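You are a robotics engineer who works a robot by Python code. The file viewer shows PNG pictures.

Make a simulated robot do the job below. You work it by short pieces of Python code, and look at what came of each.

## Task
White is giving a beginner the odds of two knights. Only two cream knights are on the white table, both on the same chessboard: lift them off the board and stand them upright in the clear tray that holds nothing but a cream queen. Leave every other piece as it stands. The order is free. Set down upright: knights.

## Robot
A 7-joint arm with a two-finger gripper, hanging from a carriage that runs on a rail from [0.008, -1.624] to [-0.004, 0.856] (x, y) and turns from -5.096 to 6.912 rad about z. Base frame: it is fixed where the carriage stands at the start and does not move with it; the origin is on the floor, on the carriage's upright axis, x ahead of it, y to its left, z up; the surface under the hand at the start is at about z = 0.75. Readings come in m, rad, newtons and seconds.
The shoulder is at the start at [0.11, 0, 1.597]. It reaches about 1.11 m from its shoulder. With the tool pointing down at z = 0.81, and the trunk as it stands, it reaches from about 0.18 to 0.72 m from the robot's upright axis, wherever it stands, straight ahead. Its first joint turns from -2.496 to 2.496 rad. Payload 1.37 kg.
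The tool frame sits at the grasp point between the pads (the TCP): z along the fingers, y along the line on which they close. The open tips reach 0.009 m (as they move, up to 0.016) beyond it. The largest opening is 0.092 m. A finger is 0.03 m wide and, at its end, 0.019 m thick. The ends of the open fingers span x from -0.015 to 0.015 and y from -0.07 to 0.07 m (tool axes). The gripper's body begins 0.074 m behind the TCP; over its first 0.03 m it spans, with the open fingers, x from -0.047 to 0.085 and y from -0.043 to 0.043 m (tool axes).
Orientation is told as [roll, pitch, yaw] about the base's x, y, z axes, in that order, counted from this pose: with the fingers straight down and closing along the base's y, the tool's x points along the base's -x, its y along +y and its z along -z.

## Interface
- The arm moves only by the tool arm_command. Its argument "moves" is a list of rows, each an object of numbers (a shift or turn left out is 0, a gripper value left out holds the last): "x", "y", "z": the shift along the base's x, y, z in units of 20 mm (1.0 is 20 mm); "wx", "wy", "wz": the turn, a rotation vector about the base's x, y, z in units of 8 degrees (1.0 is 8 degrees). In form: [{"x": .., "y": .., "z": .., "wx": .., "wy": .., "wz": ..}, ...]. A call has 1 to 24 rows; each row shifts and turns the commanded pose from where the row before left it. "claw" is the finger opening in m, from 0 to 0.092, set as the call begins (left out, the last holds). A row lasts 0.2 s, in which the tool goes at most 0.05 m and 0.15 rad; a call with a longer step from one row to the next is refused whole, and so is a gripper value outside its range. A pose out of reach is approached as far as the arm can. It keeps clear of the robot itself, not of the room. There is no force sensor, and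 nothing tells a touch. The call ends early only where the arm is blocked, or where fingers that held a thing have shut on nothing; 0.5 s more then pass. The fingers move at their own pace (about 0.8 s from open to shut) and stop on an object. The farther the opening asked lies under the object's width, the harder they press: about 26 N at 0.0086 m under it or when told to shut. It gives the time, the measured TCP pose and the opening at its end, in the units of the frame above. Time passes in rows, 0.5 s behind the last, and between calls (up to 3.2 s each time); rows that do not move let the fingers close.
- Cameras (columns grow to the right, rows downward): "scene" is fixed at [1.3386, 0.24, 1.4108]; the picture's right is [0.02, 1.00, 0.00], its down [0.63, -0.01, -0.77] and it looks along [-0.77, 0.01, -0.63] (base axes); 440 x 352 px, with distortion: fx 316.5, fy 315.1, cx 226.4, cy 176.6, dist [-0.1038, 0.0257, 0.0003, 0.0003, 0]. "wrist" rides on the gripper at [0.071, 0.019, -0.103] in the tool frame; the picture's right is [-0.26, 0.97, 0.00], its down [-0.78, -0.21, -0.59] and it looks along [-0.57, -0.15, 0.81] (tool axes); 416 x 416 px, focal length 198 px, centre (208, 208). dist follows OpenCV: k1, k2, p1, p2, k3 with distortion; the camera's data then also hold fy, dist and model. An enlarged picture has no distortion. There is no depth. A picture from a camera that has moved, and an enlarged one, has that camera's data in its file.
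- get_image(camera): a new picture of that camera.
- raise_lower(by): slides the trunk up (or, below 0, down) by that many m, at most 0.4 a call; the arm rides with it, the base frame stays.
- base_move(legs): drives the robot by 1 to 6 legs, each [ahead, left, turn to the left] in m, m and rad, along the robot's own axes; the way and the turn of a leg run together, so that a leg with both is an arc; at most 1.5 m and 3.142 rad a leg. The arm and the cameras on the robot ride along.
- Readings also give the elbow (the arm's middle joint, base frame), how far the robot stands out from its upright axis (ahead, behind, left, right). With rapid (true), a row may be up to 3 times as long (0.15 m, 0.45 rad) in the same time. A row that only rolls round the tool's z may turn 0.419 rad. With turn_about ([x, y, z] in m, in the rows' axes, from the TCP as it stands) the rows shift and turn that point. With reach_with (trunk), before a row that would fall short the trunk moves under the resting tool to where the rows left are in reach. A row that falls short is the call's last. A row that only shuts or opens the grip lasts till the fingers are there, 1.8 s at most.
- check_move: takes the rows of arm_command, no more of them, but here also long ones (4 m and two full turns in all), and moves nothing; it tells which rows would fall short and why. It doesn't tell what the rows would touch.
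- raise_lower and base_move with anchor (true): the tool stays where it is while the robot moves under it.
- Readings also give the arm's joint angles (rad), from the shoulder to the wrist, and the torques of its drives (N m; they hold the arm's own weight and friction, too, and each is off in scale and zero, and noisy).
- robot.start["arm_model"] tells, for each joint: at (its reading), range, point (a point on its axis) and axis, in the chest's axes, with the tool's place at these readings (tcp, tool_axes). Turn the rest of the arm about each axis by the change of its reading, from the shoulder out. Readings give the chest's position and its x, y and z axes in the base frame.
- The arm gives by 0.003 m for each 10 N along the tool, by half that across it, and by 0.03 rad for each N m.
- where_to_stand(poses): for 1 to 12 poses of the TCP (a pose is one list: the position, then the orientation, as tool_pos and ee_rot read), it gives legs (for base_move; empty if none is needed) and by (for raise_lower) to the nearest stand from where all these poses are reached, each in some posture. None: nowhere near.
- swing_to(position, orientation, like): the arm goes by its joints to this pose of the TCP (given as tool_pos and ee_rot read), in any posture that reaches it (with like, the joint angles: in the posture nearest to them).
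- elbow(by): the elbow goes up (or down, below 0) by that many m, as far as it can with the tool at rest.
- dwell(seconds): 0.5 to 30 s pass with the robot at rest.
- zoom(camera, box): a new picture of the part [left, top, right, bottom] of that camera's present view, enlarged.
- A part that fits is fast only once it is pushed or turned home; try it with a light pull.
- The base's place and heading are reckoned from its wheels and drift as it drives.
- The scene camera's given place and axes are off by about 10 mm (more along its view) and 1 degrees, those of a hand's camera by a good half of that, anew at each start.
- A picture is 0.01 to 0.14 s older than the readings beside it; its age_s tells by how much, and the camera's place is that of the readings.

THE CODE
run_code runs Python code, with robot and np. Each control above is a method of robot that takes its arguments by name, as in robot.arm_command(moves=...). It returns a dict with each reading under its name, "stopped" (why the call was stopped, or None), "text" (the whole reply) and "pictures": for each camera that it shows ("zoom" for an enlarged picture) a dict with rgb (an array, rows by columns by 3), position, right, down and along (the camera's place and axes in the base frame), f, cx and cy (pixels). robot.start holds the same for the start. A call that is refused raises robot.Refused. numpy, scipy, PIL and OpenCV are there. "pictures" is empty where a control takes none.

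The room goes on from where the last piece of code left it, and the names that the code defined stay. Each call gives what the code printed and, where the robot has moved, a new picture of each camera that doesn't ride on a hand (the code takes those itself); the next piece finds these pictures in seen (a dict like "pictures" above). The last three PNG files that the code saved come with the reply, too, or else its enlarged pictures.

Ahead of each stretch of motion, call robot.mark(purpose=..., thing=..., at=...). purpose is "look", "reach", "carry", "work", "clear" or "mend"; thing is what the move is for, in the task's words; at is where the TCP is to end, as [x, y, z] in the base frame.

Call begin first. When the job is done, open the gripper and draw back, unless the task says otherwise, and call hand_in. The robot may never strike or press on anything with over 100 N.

Request:
begin()

```text
The code runs in /workdir/runs/start0.
time: 0.0
tool_pos: [0.7385, -0.1281, 0.9831]
ee_rot: [-0.001, 0.0, -0.001]
grip_width: 0.0915
joint angles: [0.906, 0.407, -0.456, 0.024, -0.278, -0.483, 0.01]
joint torques: [-0.72, 19.82, -3.97, 6.67, -0.07, -0.15, 0.0]
elbow: [0.5207, -0.1296, 1.3082]
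trunk travel left (down, up): [-0.429, 0.152]
robot x, y, heading: [0.0023, 0.0005, 0.001]
stands out: [0.794, 0.14, 0.118, 0.218]
chest position: [-0.0005, -0.0003, 1.5128]
chest axes: [[1.0, 0.0, 0.0], [0.0, 1.0, 0.0], [0.0, 0.0, 1.0]]
at 0 s; pictures: scene
```

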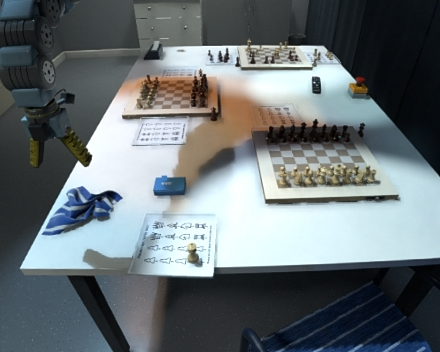

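```python
from PIL import Image
import cv2
print({k:v for k,v in robot.start.items() if k not in('pictures',)})
p=robot.start['pictures']
print({k:{a:b for a,b in v.items() if a!='rgb'} for k,v in p.items()})
def sv(pic,name,s=1):
    im=Image.fromarray(np.asarray(pic['rgb']).astype(np.uint8))
    if s!=1: im=im.resize((int(im.width*s),int(im.height*s)),Image.LANCZOS)
    im.save(name)
def zm(cam,box,name=None,s=1):
    r=robot.zoom(camera=cam,box=box); pic=r['pictures']['zoom']
    if name: sv(pic,name,s)
    return pic
sv(p['scene'],'a.png',3)
z=zm('scene',[245,105,405,215],'b.png',2)
print({a:b for a,b in z.items() if a!='rgb'},z['rgb'].shape)
w=robot.get_image(camera='wrist')['pictures']['wrist'];sv(w,'c.png',2)
print({a:b for a,b in w.items() if a!='rgb'})
```

```text
{'stopped': None, 'text': 'time: 0.0\ntool_pos: [0.7385, -0.1281, 0.9831]\nee_rot: [-0.001, 0.0, -0.001]\ngrip_width: 0.0915\njoint angles: [0.906, 0.407, -0.456, 0.024, -0.278, -0.483, 0.01]\njoint torques: [-0.72, 19.82, -3.97, 6.67, -0.07, -0.15, 0.0]\nelbow: [0.5207, -0.1296, 1.3082]\ntrunk travel left (down, up): [-0.429, 0.152]\nrobot x, y, heading: [0.0023, 0.0005, 0.001]\nstands out: [0.794, 0.14, 0.118, 0.218]\nchest position: [-0.0005, -0.0003, 1.5128]\nchest axes: [[1.0, 0.0, 0.0], [0.0, 1.0, 0.0], [0.0, 0.0, 1.0]]', 'time': 0.0, 'tool_pos': [0.7385, -0.1281, 0.9831], 'ee_rot': [-0.001, 0.0, -0.001], 'grip_width': 0.0915, 'joint angles': [0.906, 0.407, -0.456, 0.024, -0.278, -0.483, 0.01], 'joint torques': [-0.72, 19.82, -3.97, 6.67, -0.07, -0.15, 0.0], 'elbow': [0.5207, -0.1296, 1.3082], 'trunk travel left (down, up)': [-0.429, 0.152], 'robot x, y, heading': [0.0023, 0.0005, 0.001], 'stands out': [0.794, 0.14, 0.118, 0.218], 'chest position': [-0.0005, -0.0003, 1.5128], 'chest axes': [[1.0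, 0.0, 0.0], [0.0, 1.0, 0.0], [0.0, 0.0, 1.0]], 'arm_model': {'at': [0.90513, 0.40666, -0.45553, 0.02426, -0.27681, -0.48381, 0.01047], 'range': [[-2.46091, 2.46091], [-0.41888, 0.64577], [-0.62832, 0.62832], [-0.29671, 0.64577], [-2.86234, 2.86234], [-0.68068, 0.68068], [-3.00197, 3.00197]], 'point': [[0.11, 0.0, 0.085], [0.1572, -0.0602, -0.1095], [0.2559, -0.1372, -0.1539], [0.5241, -0.1302, -0.2021], [0.5918, -0.1296, -0.2102], [0.7402, -0.1282, -0.3164], [0.7402, -0.1282, -0.3764]], 'axis': [[0.0, 0.0, -1.0], [-2.3596, -1.8527, 0.0], [-0.4247, 0.5409, -1.8781], [-0.0947, -3.8483, -1.0869], [0.9929, 0.0092, -0.1189], [0.0275, -2.9999, -0.0011], [0.0002, 0.0004, -1.0]], 'slides': [False, False, False, False, False, False, False], 'tcp': [0.7402, -0.1281, -0.5294], 'tool_axes': [[-1.0, 0.0013, -0.0002], [0.0013, 1.0, 0.0004], [0.0002, 0.0004, -1.0]]}}
{'scene': {'position': array([1.3386, 0.24  , 1.4108]), 'right': array([0.0159, 0.9999, 0.    ]), 'down': array([ 0.6345, -0.0101, -0.7729]), 'along': array([-0.7728,  0.0123, -0.6345]), 'f': 316.5, 'cx': 226.4, 'cy': 176.6, 'fy': 315.1, 'dist': array([-0.1038,  0.0257,  0.0003,  0.0003,  0.    ]), 'model': 'radial', 'age_s': 0.048}, 'wrist': {'position': array([ 0.6698, -0.1087,  1.0855]), 'right': array([2.629e-01, 9.648e-01, 5.000e-04]), 'down': array([ 0.7794, -0.2127,  0.5893]), 'along': array([ 0.5687, -0.1545, -0.8079]), 'f': 197.9, 'cx': 208.0, 'cy': 208.0, 'age_s': 0.017}}
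{'position': array([1.3386, 0.24  , 1.4108]), 'right': array([0.0159, 0.9999, 0.    ]), 'down': array([ 0.6345, -0.0101, -0.7729]), 'along': array([-0.7728,  0.0123, -0.6345]), 'f': 834.7, 'cx': -49.2, 'cy': 221.2, 'age_s': 0.048} (351, 440, 3)
{'position': array([ 0.6698, -0.1087,  1.0855]), 'right': array([2.629e-01, 9.648e-01, 5.000e-04]), 'down': array([ 0.7794, -0.2127,  0.5893]), 'along': array([ 0.5687, -0.1545, -0.8079]), 'f': 197.9, 'cx': 208.0, 'cy': 208.0, 'age_s': 0.017}
at 0 s; pictures: a.png, b.png, c.png
```

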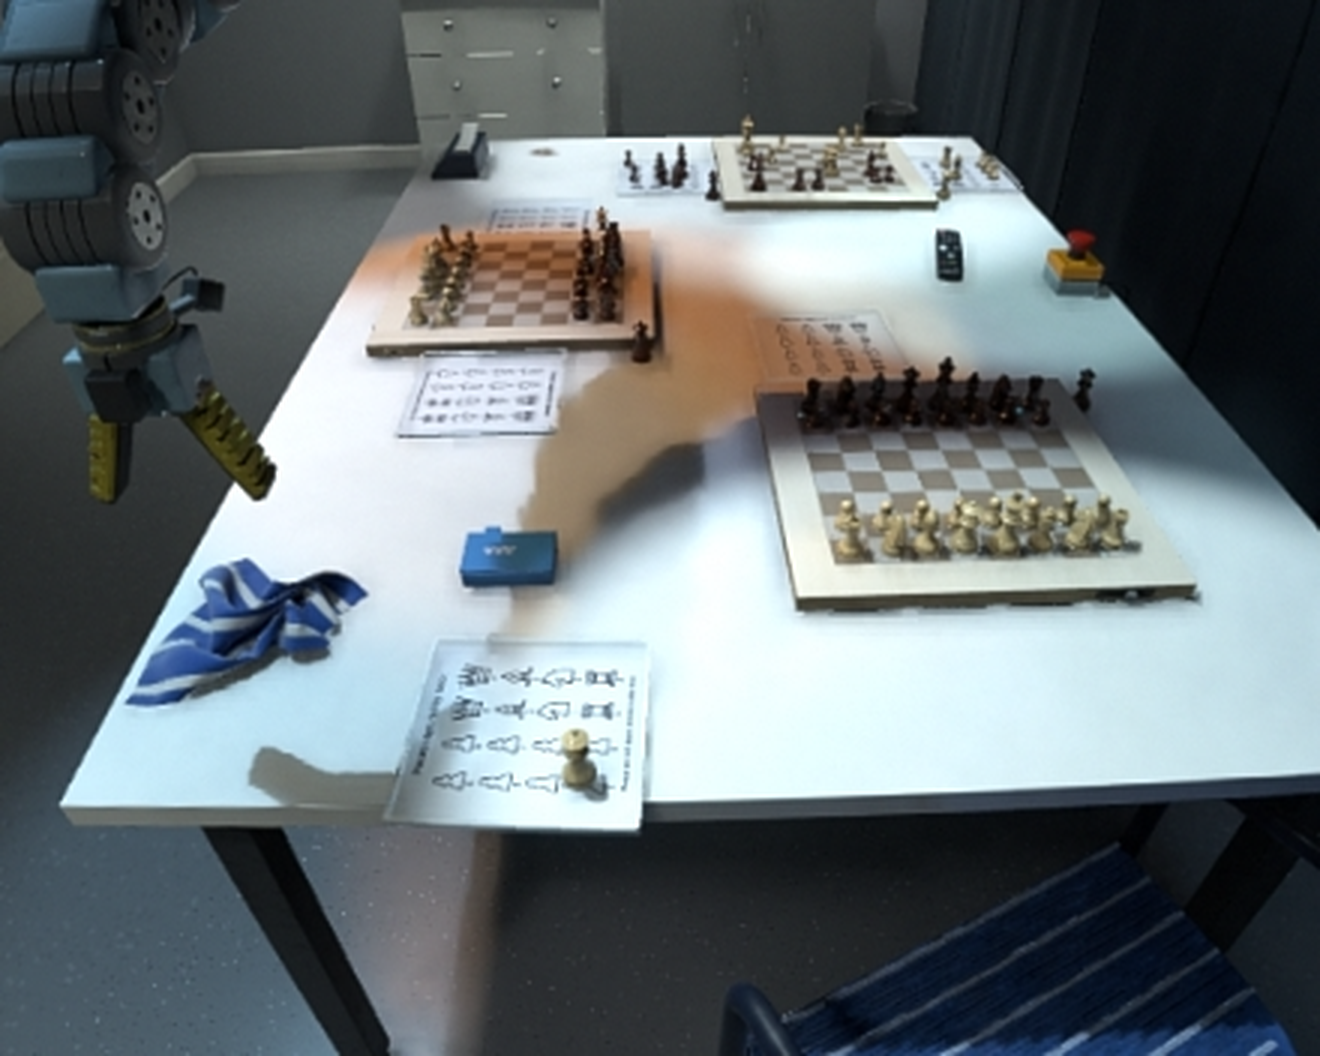

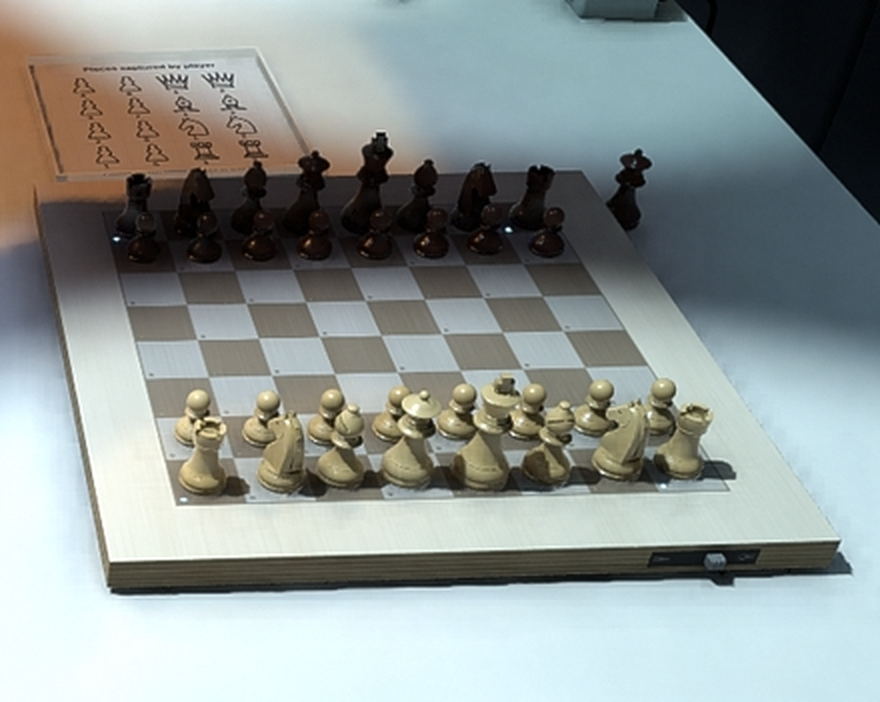

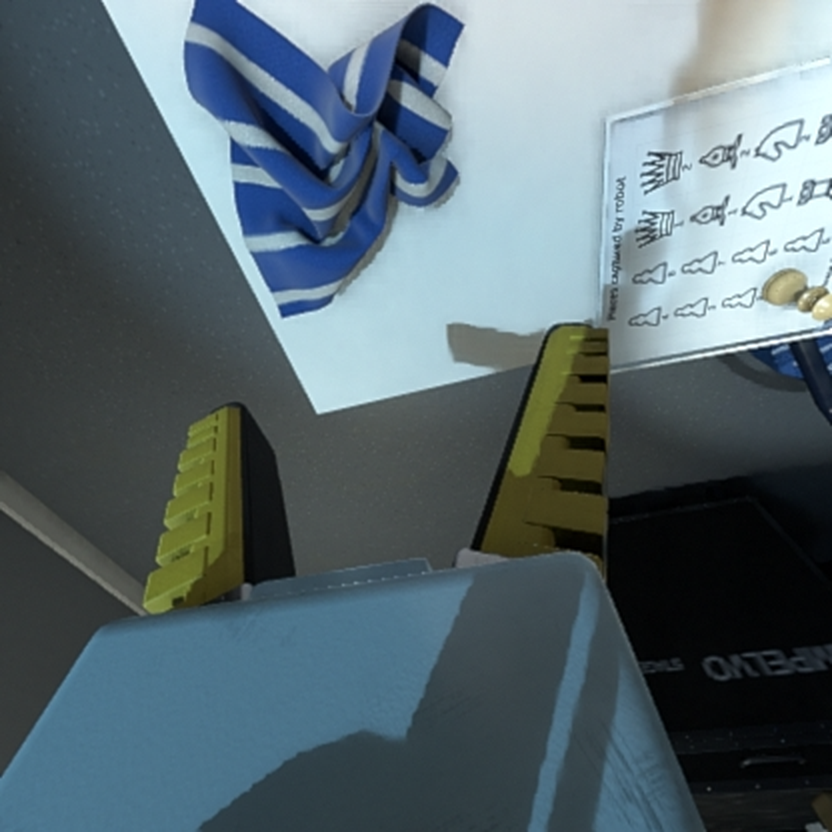

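```python
z1=zm('scene',[120,55,230,150],'a.png',2.5)
z2=zm('scene',[200,30,345,80],'b.png',3)
z3=zm('scene',[125,205,225,285],'c.png',2.5)
```

```text
at 0 s; pictures: a.png, b.png, c.png
```

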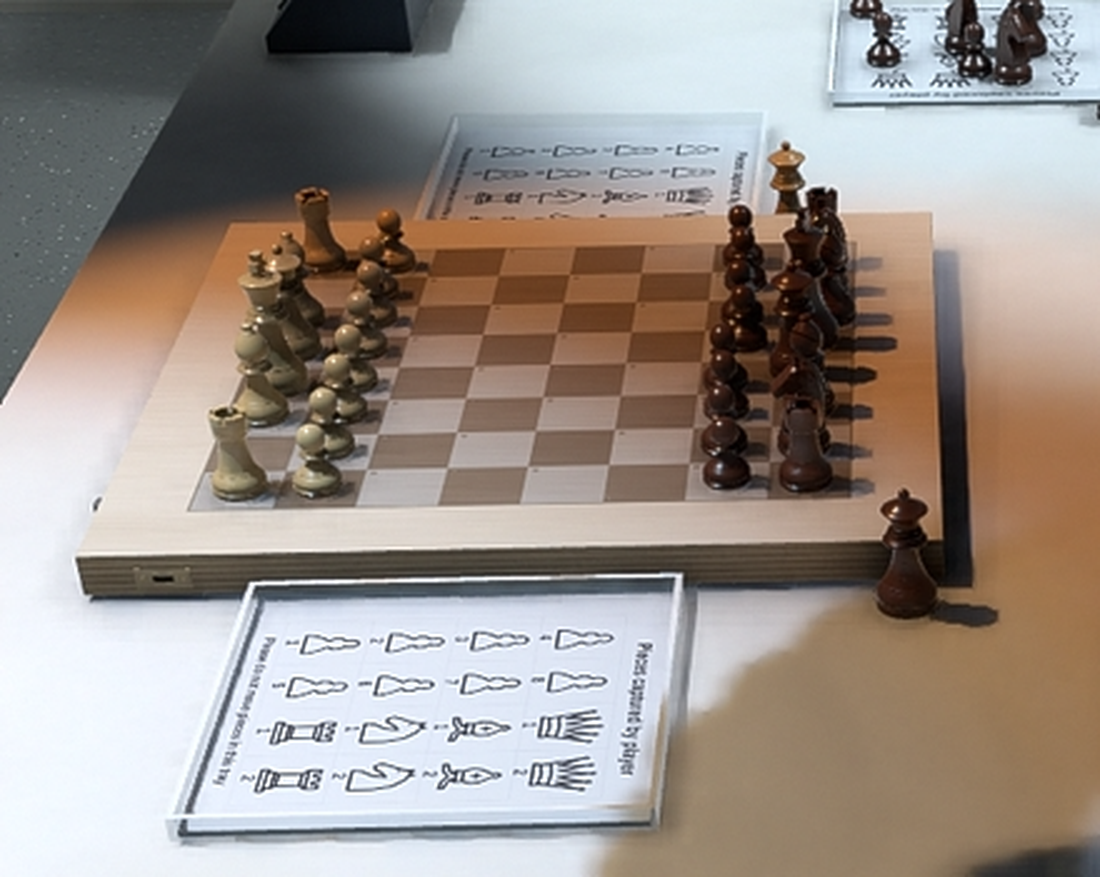

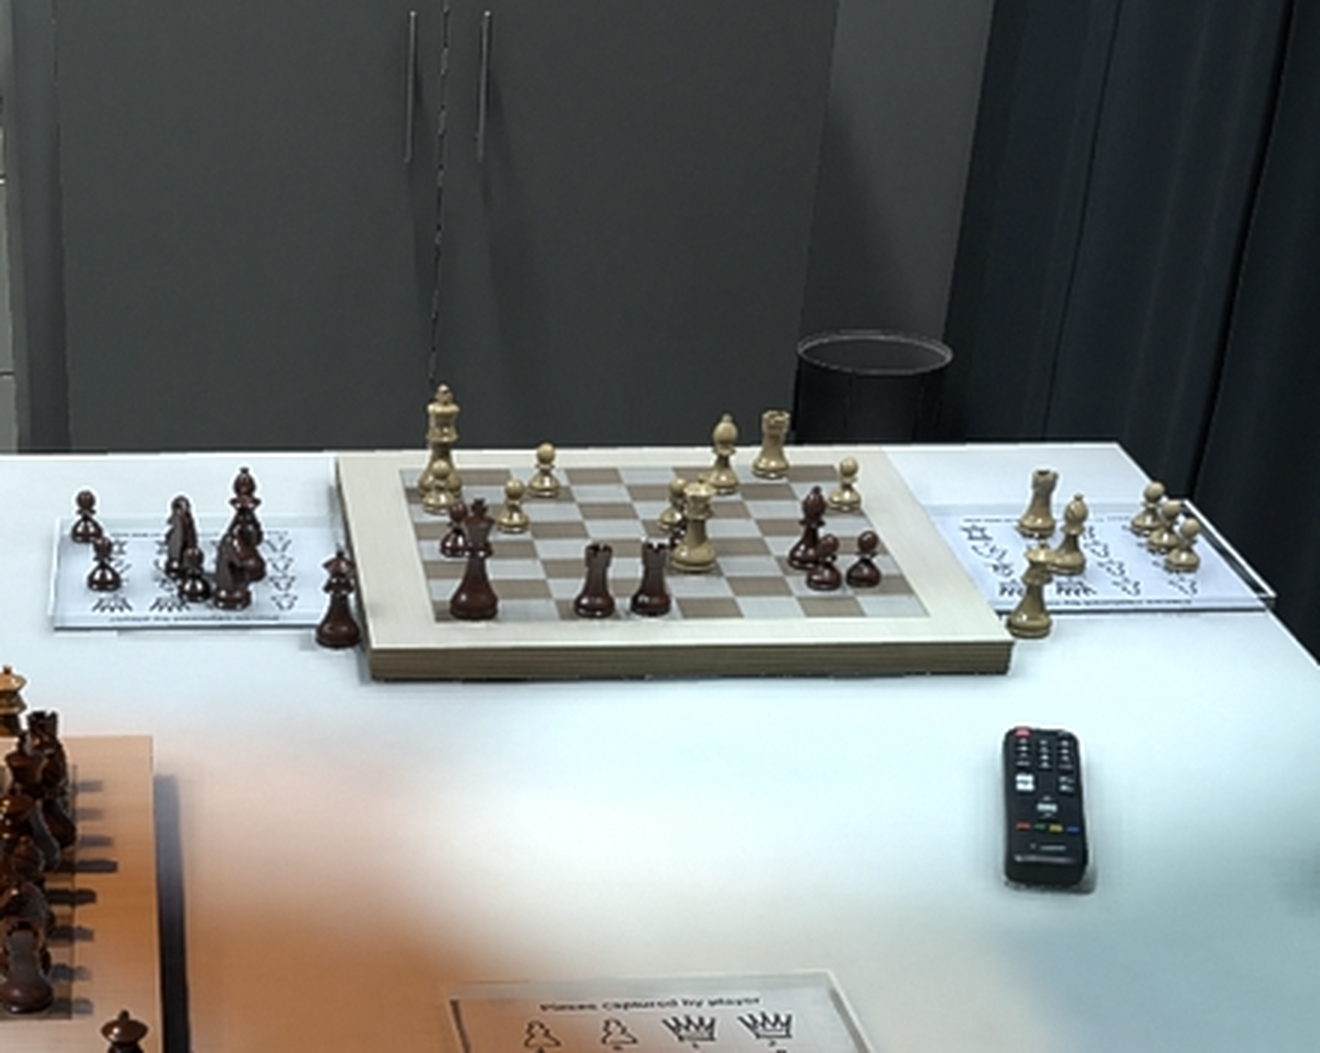

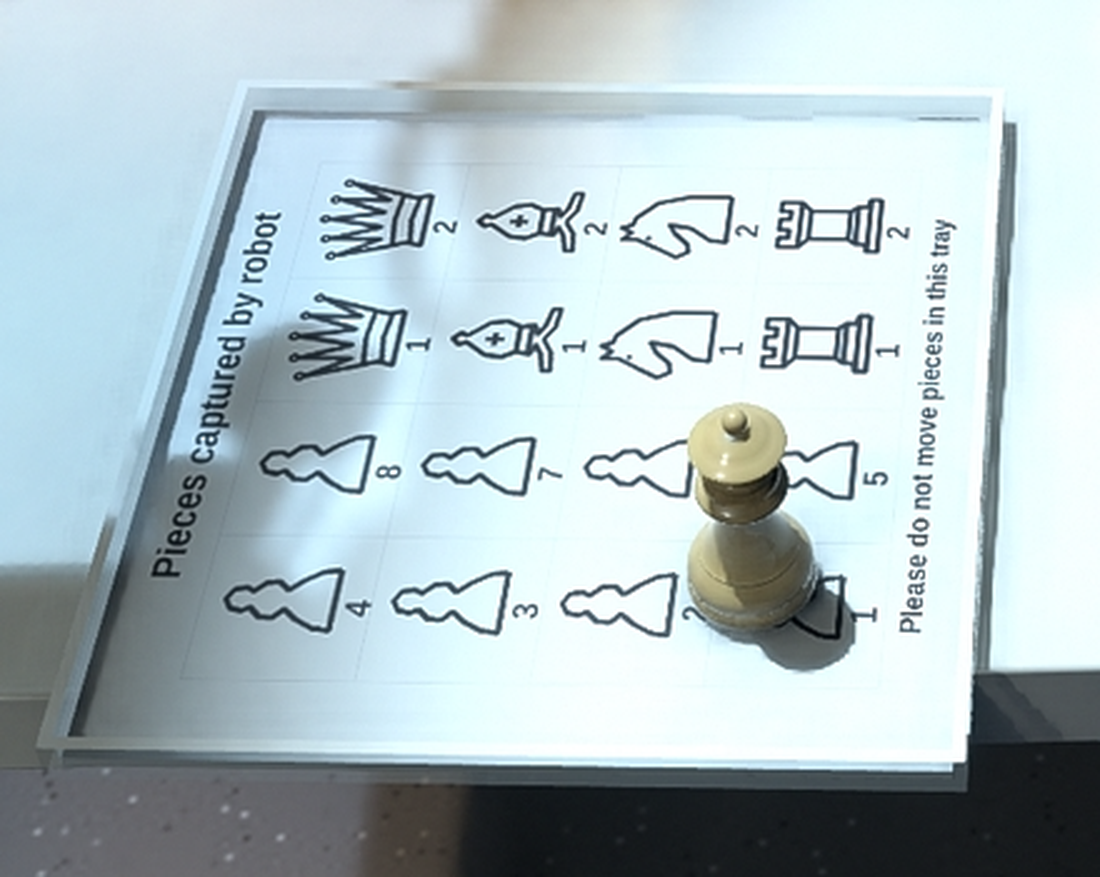

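```python
def ray(pic,u,v):
    if 'dist' in pic and pic.get('dist') is not None:
        K=np.array([[pic['f'],0,pic['cx']],[0,pic['fy'],pic['cy']],[0,0,1]])
        x,y=cv2.undistortPoints(np.array([[[u,v]]],float),K,np.array(pic['dist']))[0,0]
    else:
        x=(u-pic['cx'])/pic['f'];y=(v-pic['cy'])/pic['f']
    d=np.array(pic['along'])+x*np.array(pic['right'])+y*np.array(pic['down'])
    return np.array(pic['position']),d/np.linalg.norm(d)
def hit(pic,u,v,z,s=1):
    o,d=ray(pic,u/s,v/s); return o+d*(z-o[2])/d[2]
def proj(pic,P,s=1):
    q=np.array(P)-pic['position']; zc=q@pic['along']
    return np.array([(q@pic['right'])/zc*pic['f']+pic['cx'],(q@pic['down'])/zc*pic['f']+pic['cy']])*s
np.set_printoptions(precision=4,suppress=True)
zb=z
for n,(u,v) in dict(a1=(175,503),h1=(730,489),a8=(104,211),botL=(108,587),botR=(838,567),topL=(107,560),topR=(840,541)).items():
    print(n,hit(zb,u,v,0.75,2),hit(zb,u,v,0.77,2))
for n,(u,v) in dict(fl=(240,85),fr=(1002,90),nl=(38,745),nr=(968,760),q=(752,590),k1=(670,342),k2=(685,225),edge=(1050,668)).items():
    print(n,hit(z3,u,v,0.75,2.5),hit(z3,u,v,0.765,2.5))
k1=zm('scene',[268,140,328,200],'a.png',2.5)
k2=zm('scene',[328,140,388,200],'b.png',2.5)
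for k in (k1,k2): print({a:b for a,b in k.items() if a!='rgb'},k['rgb'].shape)
```

```text
a1 [0.5934 0.4152 0.75  ] [0.616  0.4099 0.77  ]
h1 [0.586  0.7519 0.75  ] [0.6088 0.7364 0.77  ]
a8 [0.2625 0.4091 0.75  ] [0.295 0.404 0.77 ]
botL [0.6642 0.3672 0.75  ] [0.6846 0.3634 0.77  ]
botR [0.6546 0.7865 0.75  ] [0.6753 0.7699 0.77  ]
topL [0.6421 0.3691 0.75  ] [0.6632 0.3652 0.77  ]
topR [0.6329 0.7974 0.75  ] [0.6542 0.7806 0.77  ]
fl [0.6962 0.0141 0.75  ] [0.7108 0.0192 0.765 ]
fr [0.7014 0.2217 0.75  ] [0.7159 0.2221 0.765 ]
nl [0.9014 0.0064 0.75  ] [0.9113 0.0117 0.765 ]
nr [0.9086 0.2158 0.75  ] [0.9184 0.2163 0.765 ]
q [0.8624 0.1644 0.75  ] [0.8732 0.1661 0.765 ]
k1 [0.7876 0.1388 0.75  ] [0.8001 0.1411 0.765 ]
k2 [0.7487 0.1394 0.75  ] [0.7621 0.1417 0.765 ]
edge [0.8848 0.2342 0.75  ] [0.8951 0.2344 0.765 ]
{'position': array([1.3386, 0.24  , 1.4108]), 'right': array([0.0159, 0.9999, 0.    ]), 'down': array([ 0.6345, -0.0101, -0.7729]), 'along': array([-0.7728,  0.0123, -0.6345]), 'f': 1819.4, 'cx': -195.3, 'cy': 213.9, 'age_s': 0.048} (351, 440, 3)
{'position': array([1.3386, 0.24  , 1.4108]), 'right': array([0.0159, 0.9999, 0.    ]), 'down': array([ 0.6345, -0.0101, -0.7729]), 'along': array([-0.7728,  0.0123, -0.6345]), 'f': 1790.6, 'cx': -540.5, 'cy': 214.1, 'age_s': 0.048} (351, 440, 3)
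at 0 s; pictures: a.png, b.png
```

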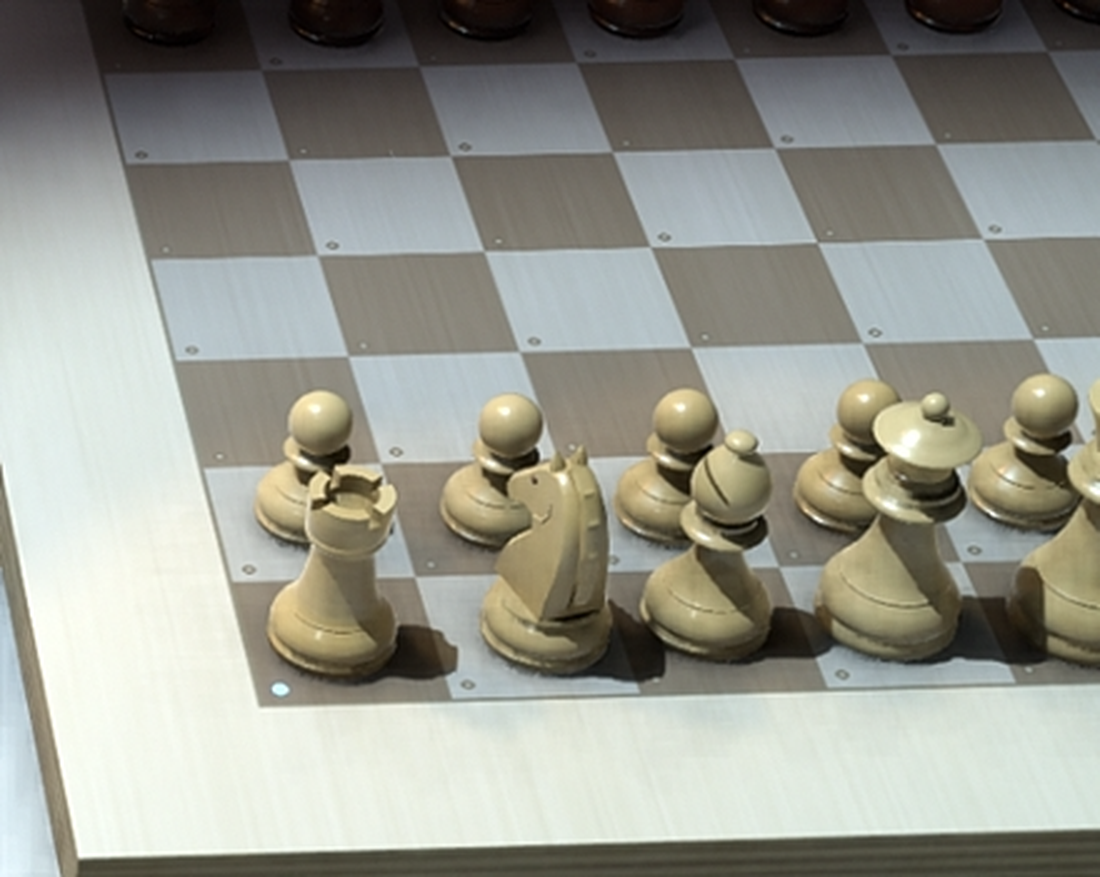

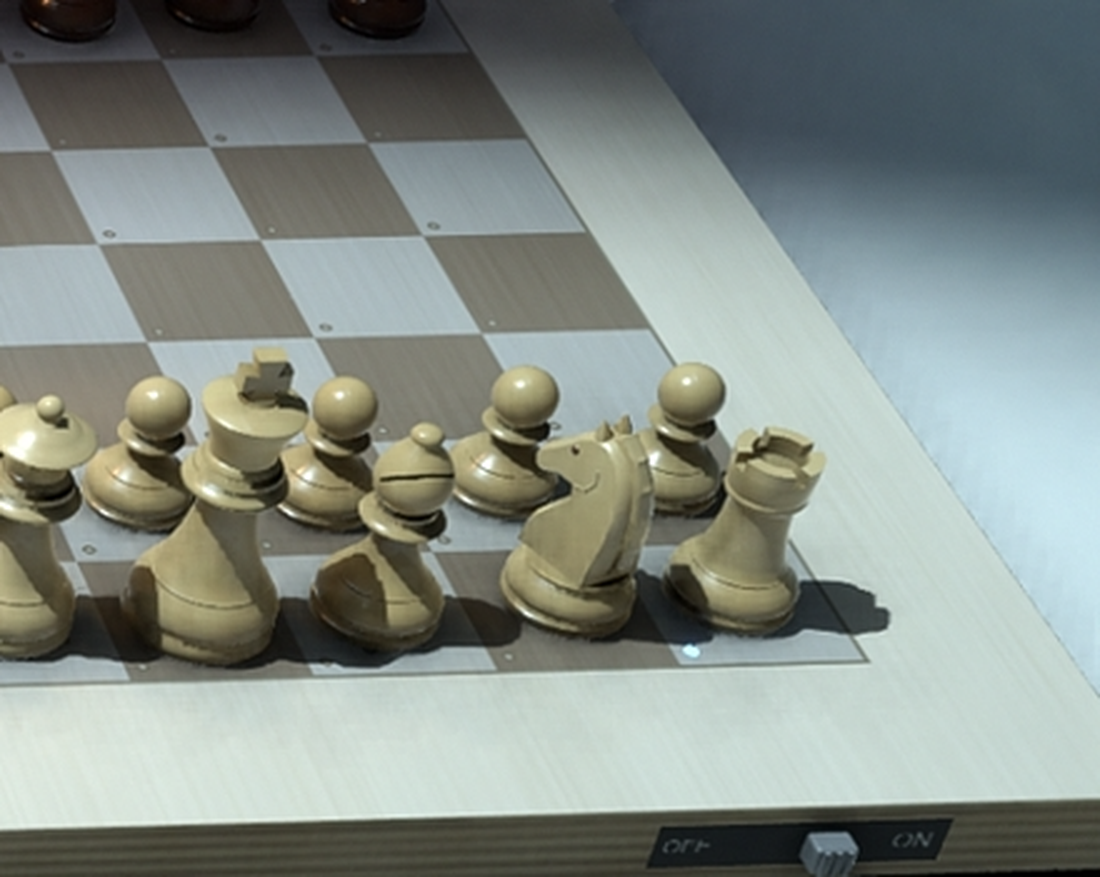

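```python
ZB=0.770
def height(pic,base,u,v,s):
    o,d=ray(pic,u/s,v/s)
    # closest approach with vertical line through base
    t=((base[:2]-o[:2])@d[:2])/(d[:2]@d[:2]); P=o+t*d
    return P
S=2.5
pcs={'Ra1':(k1,(331,632),(352,487)),'Nb1':(k1,(545,626),(568,452)),'Bc1':(k1,(704,614),(741,436)),'Pb2':(k1,(492,510),(511,412)),'Pa2':(k1,(306,508),(320,409)),'Pc2':(k1,(666,505),(686,406)),
'Q':(k1,(888,612),(935,400)),'K':(k2,(200,612),(270,355)),'Bf1':(k2,(376,603),(428,431)),'Ng1':(k2,(567,590),(615,419)),'Rh1':(k2,(730,587),(781,450)),'Pg2':(k2,(503,480),(525,383))}
for n,(pic,b,t) in pcs.items():
    B=hit(pic,*b,ZB,S);T=height(pic,B,*t,S);print(n,B,T,round(T[2]-ZB,4))
for n,(pic,c) in dict(a1=(k1,(260,707)),b1=(k1,(451,701)),c1=(k1,(640,694)),a2=(k1,(232,583)),a3=(k1,(204,468)),a6=(k1,(128,164)),h1=(k2,(868,660))).items(): print(n,hit(pic,*c,ZB,S))
g=zm('scene',[10,85,110,175],'a.png',2.5)
print(proj(g,robot.start['tool_pos'],2.5))
print(robot.where_to_stand(poses=[[0.6,0.47,0.81,0,0,0],[0.59,0.68,0.81,0,0,0],[0.78,0.14,0.80,0,0,0]])['text'])
```

```text
Ra1 [0.5941 0.4292 0.77  ] [0.5941 0.429  0.8102] 0.0402
Nb1 [0.5929 0.4758 0.77  ] [0.5923 0.4739 0.8176] 0.0476
Bc1 [0.5894 0.5112 0.77  ] [0.5893 0.5108 0.8191] 0.0491
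Pb2 [0.5529 0.4716 0.77  ] [0.553  0.472  0.7978] 0.0278
Pa2 [0.5515 0.4302 0.77  ] [0.5515 0.4302 0.798 ] 0.028
Pc2 [0.5517 0.5109 0.77  ] [0.5517 0.5108 0.798 ] 0.028
Q [0.5894 0.5514 0.77  ] [0.5889 0.5502 0.8279] 0.0579
K [0.5903 0.5948 0.77  ] [0.59   0.5941 0.8409] 0.0709
Bf1 [0.5879 0.6346 0.77  ] [0.5876 0.6341 0.8182] 0.0482
Ng1 [0.5841 0.6785 0.77  ] [0.5829 0.6764 0.8172] 0.0472
Rh1 [0.5836 0.7151 0.77  ] [0.5835 0.7148 0.8087] 0.0387
Pg2 [0.5449 0.6774 0.77  ] [0.5439 0.6756 0.7972] 0.0272
a1 [0.6183 0.4103 0.77  ]
b1 [0.617  0.4512 0.77  ]
c1 [0.6154 0.4918 0.77  ]
a2 [0.5773 0.41   0.77  ]
a3 [0.5368 0.4093 0.77  ]
a6 [0.4165 0.4066 0.77  ]
h1 [0.6087 0.7359 0.77  ]
[640.8656 707.0414]
legs: [[-0.0015, 0.3046, 0.0]]
by: -0.2
at 0 s; pictures: scene, a.png
```

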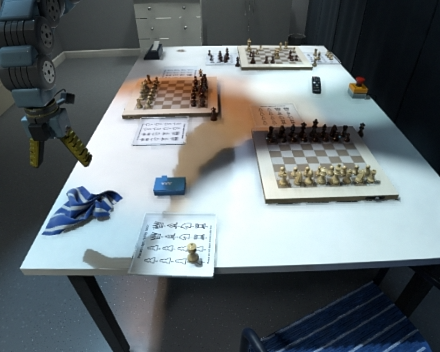

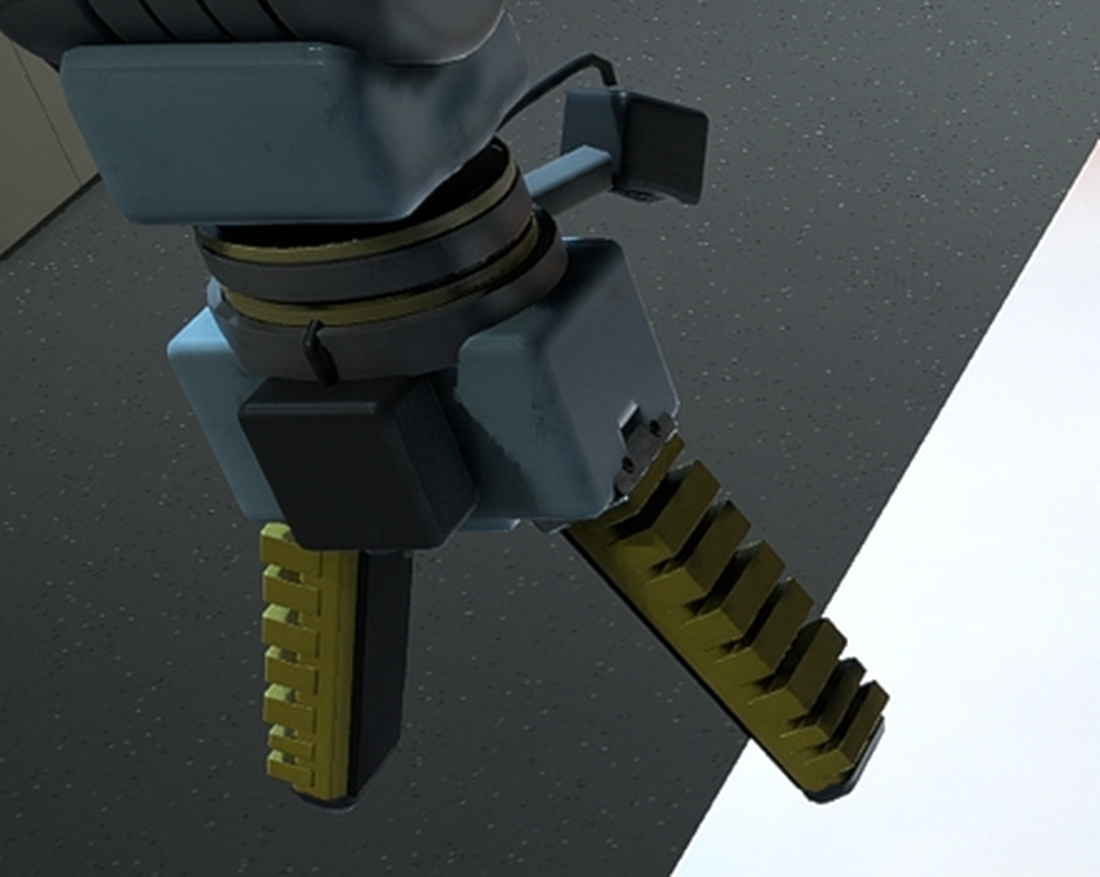

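```python
P0=np.array(robot.start['tool_pos'])
def row(d,wz=0,wy=0,wx=0): return dict(x=d[0]/.02,y=d[1]/.02,z=d[2]/.02,wx=wx/8,wy=wy/8,wz=wz/8)
for yb in (0.30,0.35):
  for dz in (0.06,0.09,0.12):
    for P in ([0.805,0.139,0.785],[0.765,0.139,0.785],[0.60,0.68,0.80],[0.605,0.476,0.80],[0.605,0.476,0.90]):
        d=np.array(P)-[0,yb,0]+[0,0,dz]-P0
        r=robot.check_move(moves=[row(d)])
        print(yb,dz,P,r['text'][:170].replace('\n',' | '))
wz1=zm('wrist',[50,140,330,330],'a.png',2.5)
```

```text
0.3 0.06 [0.805, 0.139, 0.785] would fall short: row 1 (row 1: the arm can't take that pose from this posture; short by 0.092 m and 0.0 rad; the last pose is in reach with the trunk moved by -0.25 m; w
0.3 0.06 [0.765, 0.139, 0.785] would fall short: row 1 (row 1: the arm can't take that pose from this posture; short by 0.06 m and 0.0 rad; the last pose is in reach with the trunk moved by -0.1 m; wit
0.3 0.06 [0.6, 0.68, 0.8] every row is in reach
0.3 0.06 [0.605, 0.476, 0.8] every row is in reach
0.3 0.06 [0.605, 0.476, 0.9] every row is in reach
0.3 0.09 [0.805, 0.139, 0.785] would fall short: row 1 (row 1: the arm can't take that pose from this posture; short by 0.071 m and 0.0 rad; the last pose is in reach with the trunk moved by -0.2 m; wi
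0.3 0.09 [0.765, 0.139, 0.785] would fall short: row 1 (row 1: the arm can't take that pose from this posture; short by 0.038 m and 0.0 rad; the last pose is in reach with the trunk moved by -0.1 m; wi
0.3 0.09 [0.6, 0.68, 0.8] every row is in reach
0.3 0.09 [0.605, 0.476, 0.8] every row is in reach
0.3 0.09 [0.605, 0.476, 0.9] every row is in reach
0.3 0.12 [0.805, 0.139, 0.785] would fall short: row 1 (row 1: the arm can't take that pose from this posture; short by 0.053 m and 0.0 rad; the last pose is in reach with the trunk moved by -0.15 m; w
0.3 0.12 [0.765, 0.139, 0.785] would fall short: row 1 (row 1: the arm can't take that pose from this posture; short by 0.017 m and 0.0 rad; the last pose is in reach with the trunk moved by -0.05 m; w
0.3 0.12 [0.6, 0.68, 0.8] every row is in reach
0.3 0.12 [0.605, 0.476, 0.8] every row is in reach
0.3 0.12 [0.605, 0.476, 0.9] every row is in reach
0.35 0.06 [0.805, 0.139, 0.785] would fall short: row 1 (row 1: the arm can't take that pose from this posture; short by 0.108 m and 0.0 rad; the last pose is in reach with the trunk moved by -0.3 m; wi
0.35 0.06 [0.765, 0.139, 0.785] would fall short: row 1 (row 1: the arm can't take that pose from this posture; short by 0.078 m and 0.0 rad; the last pose is in reach with the trunk moved by -0.15 m; w
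0.35 0.06 [0.6, 0.68, 0.8] every row is in reach
0.35 0.06 [0.605, 0.476, 0.8] every row is in reach
0.35 0.06 [0.605, 0.476, 0.9] every row is in reach
0.35 0.09 [0.805, 0.139, 0.785] would fall short: row 1 (row 1: the arm can't take that pose from this posture; short by 0.088 m and 0.0 rad; the last pose is in reach with the trunk moved by -0.3 m; wi
0.35 0.09 [0.765, 0.139, 0.785] would fall short: row 1 (row 1: the arm can't take that pose from this posture; short by 0.057 m and 0.0 rad; the last pose is in reach with the trunk moved by -0.1 m; wi
0.35 0.09 [0.6, 0.68, 0.8] every row is in reach
0.35 0.09 [0.605, 0.476, 0.8] every row is in reach
0.35 0.09 [0.605, 0.476, 0.9] every row is in reach
0.35 0.12 [0.805, 0.139, 0.785] would fall short: row 1 (row 1: the arm can't take that pose from this posture; short by 0.072 m and 0.0 rad; the last pose is in reach with the trunk moved by -0.25 m; w
0.35 0.12 [0.765, 0.139, 0.785] would fall short: row 1 (row 1: the arm can't take that pose from this posture; short by 0.036 m and 0.0 rad; the last pose is in reach with the trunk moved by -0.1 m; wi
0.35 0.12 [0.6, 0.68, 0.8] every row is in reach
0.35 0.12 [0.605, 0.476, 0.8] every row is in reach
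0.35 0.12 [0.605, 0.476, 0.9] every row is in reach
at 0 s; pictures: scene, a.png
```

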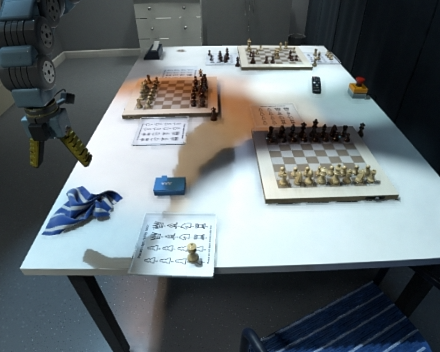

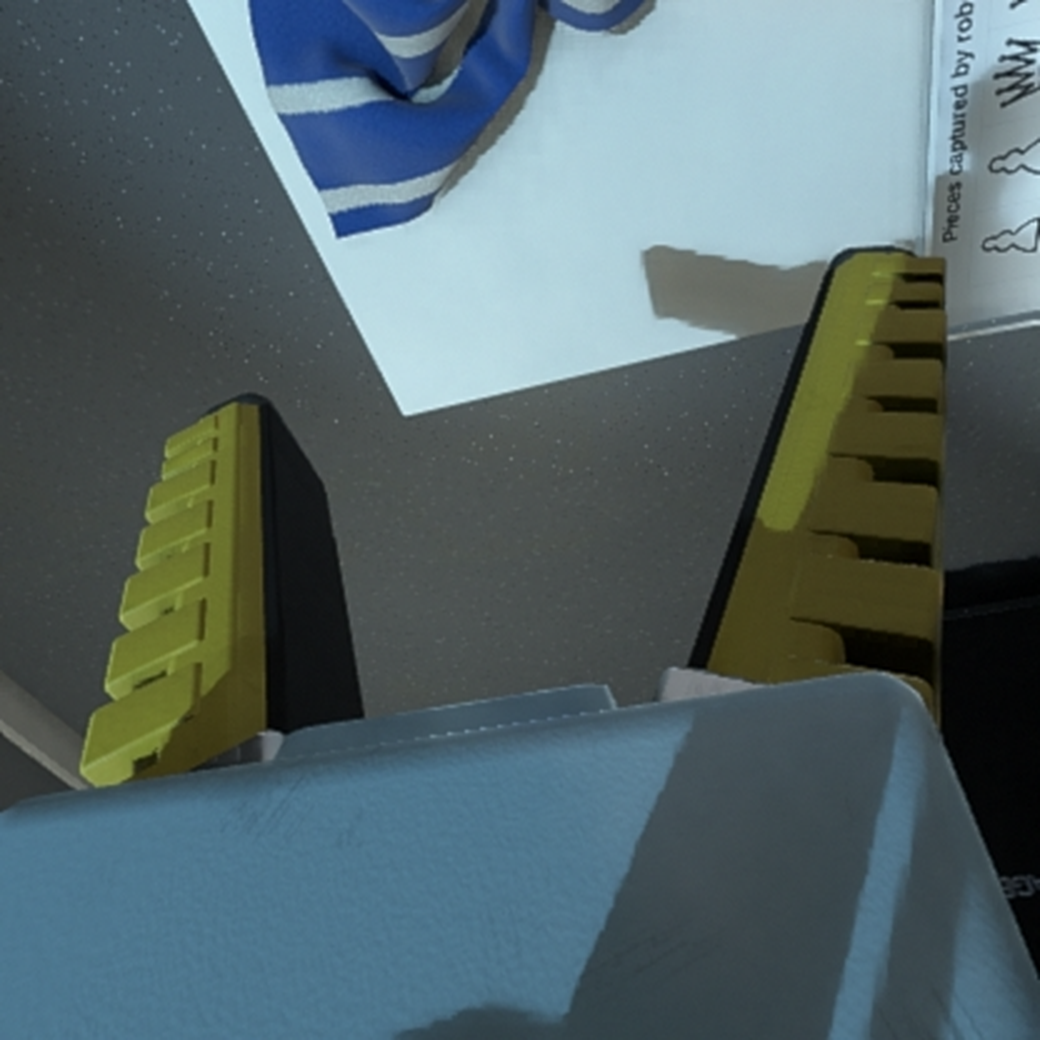

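```python
for yb in (0.20,0.25):
  for dz in (0.14,0.18,0.22):
    out=[]
    for P in ([0.805,0.139,0.785],[0.765,0.139,0.785],[0.765,0.07,0.785],[0.60,0.68,0.80],[0.605,0.476,0.80],[0.605,0.476,0.90],[0.7,0.3,0.90]):
        d=np.array(P)-[0,yb,0]+[0,0,dz]-P0
        t=robot.check_move(moves=[row(d)])['text']
        out.append('ok' if t.startswith('every') else t[t.find('short by'):][:18])
    print(yb,dz,out)
def hitx(pic,u,v,x,s=1):
    o,d=ray(pic,u/s,v/s); return o+d*(x-o[0])/d[0]
for n,c in dict(Ltip_in=(268,408),Ltip=(248,394),Lroot_in=(283,728),Lrib1=(166,440),Lrib1b=(217,415),Lrib3=(148,490),Lrib5=(124,580),Rtip_in=(828,265),Rtip=(850,248),Rroot_in=(691,665),Rrib1=(912,258),Rrib1o=(943,260),Rrib3=(943,312),Rrib5=(941,415)).items():
    print(n,(hitx(wz1,*c,P0[0]-0.015,2.5)-P0)*1000)
for n,c in dict(Ltip_in=(358,795),Ltip=(335,808),Lroot_in=(368,555),Lrib1=(268,775),Lrib7=(262,530),Rtip_in=(806,795),Rroot_in=(562,530),Rrib1=(862,728)).items():
    print(n,(hitx(g,*c,P0[0]+0.015,2.5)-P0)*1000)
```

```text
0.2 0.14 ['short by 0.037 m a', 'ok', 'ok', 'short by 0.013 m a', 'ok', 'ok', 'ok']
0.2 0.18 ['short by 0.016 m a', 'ok', 'ok', 'ok', 'ok', 'ok', 'ok']
0.2 0.22 ['ok', 'ok', 'ok', 'ok', 'ok', 'short by 0.15 m an', 'short by 0.038 m a']
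0.25 0.14 ['short by 0.033 m a', 'ok', 'short by 0.011 m a', 'ok', 'ok', 'ok', 'ok']
0.25 0.18 ['short by 0.018 m a', 'ok', 'ok', 'ok', 'ok', 'short by 0.037 m a', 'ok']
0.25 0.22 ['short by 0.005 m a', 'ok', 'ok', 'ok', 'ok', 'short by 0.135 m a', 'short by 0.035 m a']
Ltip_in [-15.     -49.7558   3.1258]
Ltip [-15.     -56.2132  -3.5074]
Lroot_in [-15.     -24.4392  64.1197]
Lrib1 [-15.     -67.6408   5.6749]
Lrib1b [-15.     -60.0753   1.3304]
Lrib3 [-15.     -63.5098  19.3667]
Lrib5 [-15.     -56.3375  38.7097]
Rtip_in [-15.      42.0399   0.4672]
Rtip [-15.      46.2936  -3.2075]
Rroot_in [-15.      13.9046  64.5026]
Rrib1 [-15.      52.7848   4.3769]
Rrib1o [-15.      56.0372   7.0007]
Rrib3 [-15.      51.1765  19.8891]
Rrib5 [-15.      43.6594  39.2809]
Ltip_in [ 15.     -70.0542 -15.5403]
Ltip [ 15.     -77.3782 -19.5815]
Lroot_in [ 15.     -40.2391  55.4307]
Lrib1 [ 15.    -89.85   -9.004]
Lrib7 [ 15.     -62.147   62.5749]
Rtip_in [ 15.      41.5703 -16.9011]
Rroot_in [15.     7.457 61.876]
Rrib1 [15.     61.3649  3.7636]
at 0 s; pictures: scene
```

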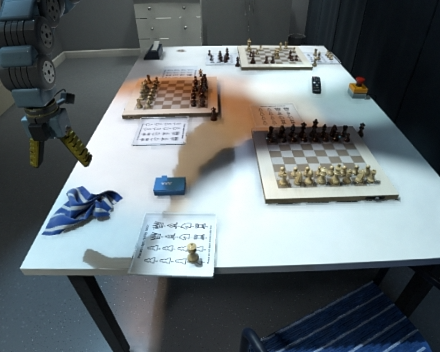

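```python
views={}
def snap(name,boxes=()):
    r=robot.get_image(camera='wrist'); v=dict(r=r,full=r['pictures']['wrist'],z=[zm('wrist',b) for b in boxes]); views[name]=v; return v
def brief(r): print({k:r.get(k) for k in('stopped','time','tool_pos','ee_rot','grip_width','joint angles','joint torques','chest position')})
snap('start',[[290,20,416,200]])
robot.mark(purpose='reach',thing='cream knight',at=[0.7385,0.092,0.983])
r=robot.base_move(legs=[[-0.001,0.22,0]]);print(r['text'])
v=snap('tray0',[[80,40,300,240]])
sv(v['full'],'a.png',2);sv(v['z'][0],'b.png',2.5);sv(views['start']['z'][0],'c.png',2.5)
```

```text
time: 1.8
tool_pos: [0.7387, 0.0917, 0.9811]
ee_rot: [-0.001, 0.0, -0.001]
grip_width: 0.0915
joint angles: [0.906, 0.407, -0.456, 0.024, -0.278, -0.483, 0.01]
joint torques: [-0.97, 20.13, -3.81, 6.88, 0.04, -0.1, 0.0]
elbow: [0.5205, 0.0917, 1.3111]
trunk travel left (down, up): [-0.429, 0.152]
robot x, y, heading: [-0.0014, 0.2208, -0.0]
stands out: [0.794, 0.14, 0.118, 0.218]
chest position: [-0.0016, 0.2197, 1.5115]
chest axes: [[1.0, 0.0001, 0.0], [-0.0001, 1.0, 0.0], [0.0, 0.0, 1.0]]
at 2 s; pictures: scene, a.png, b.png, c.png
```

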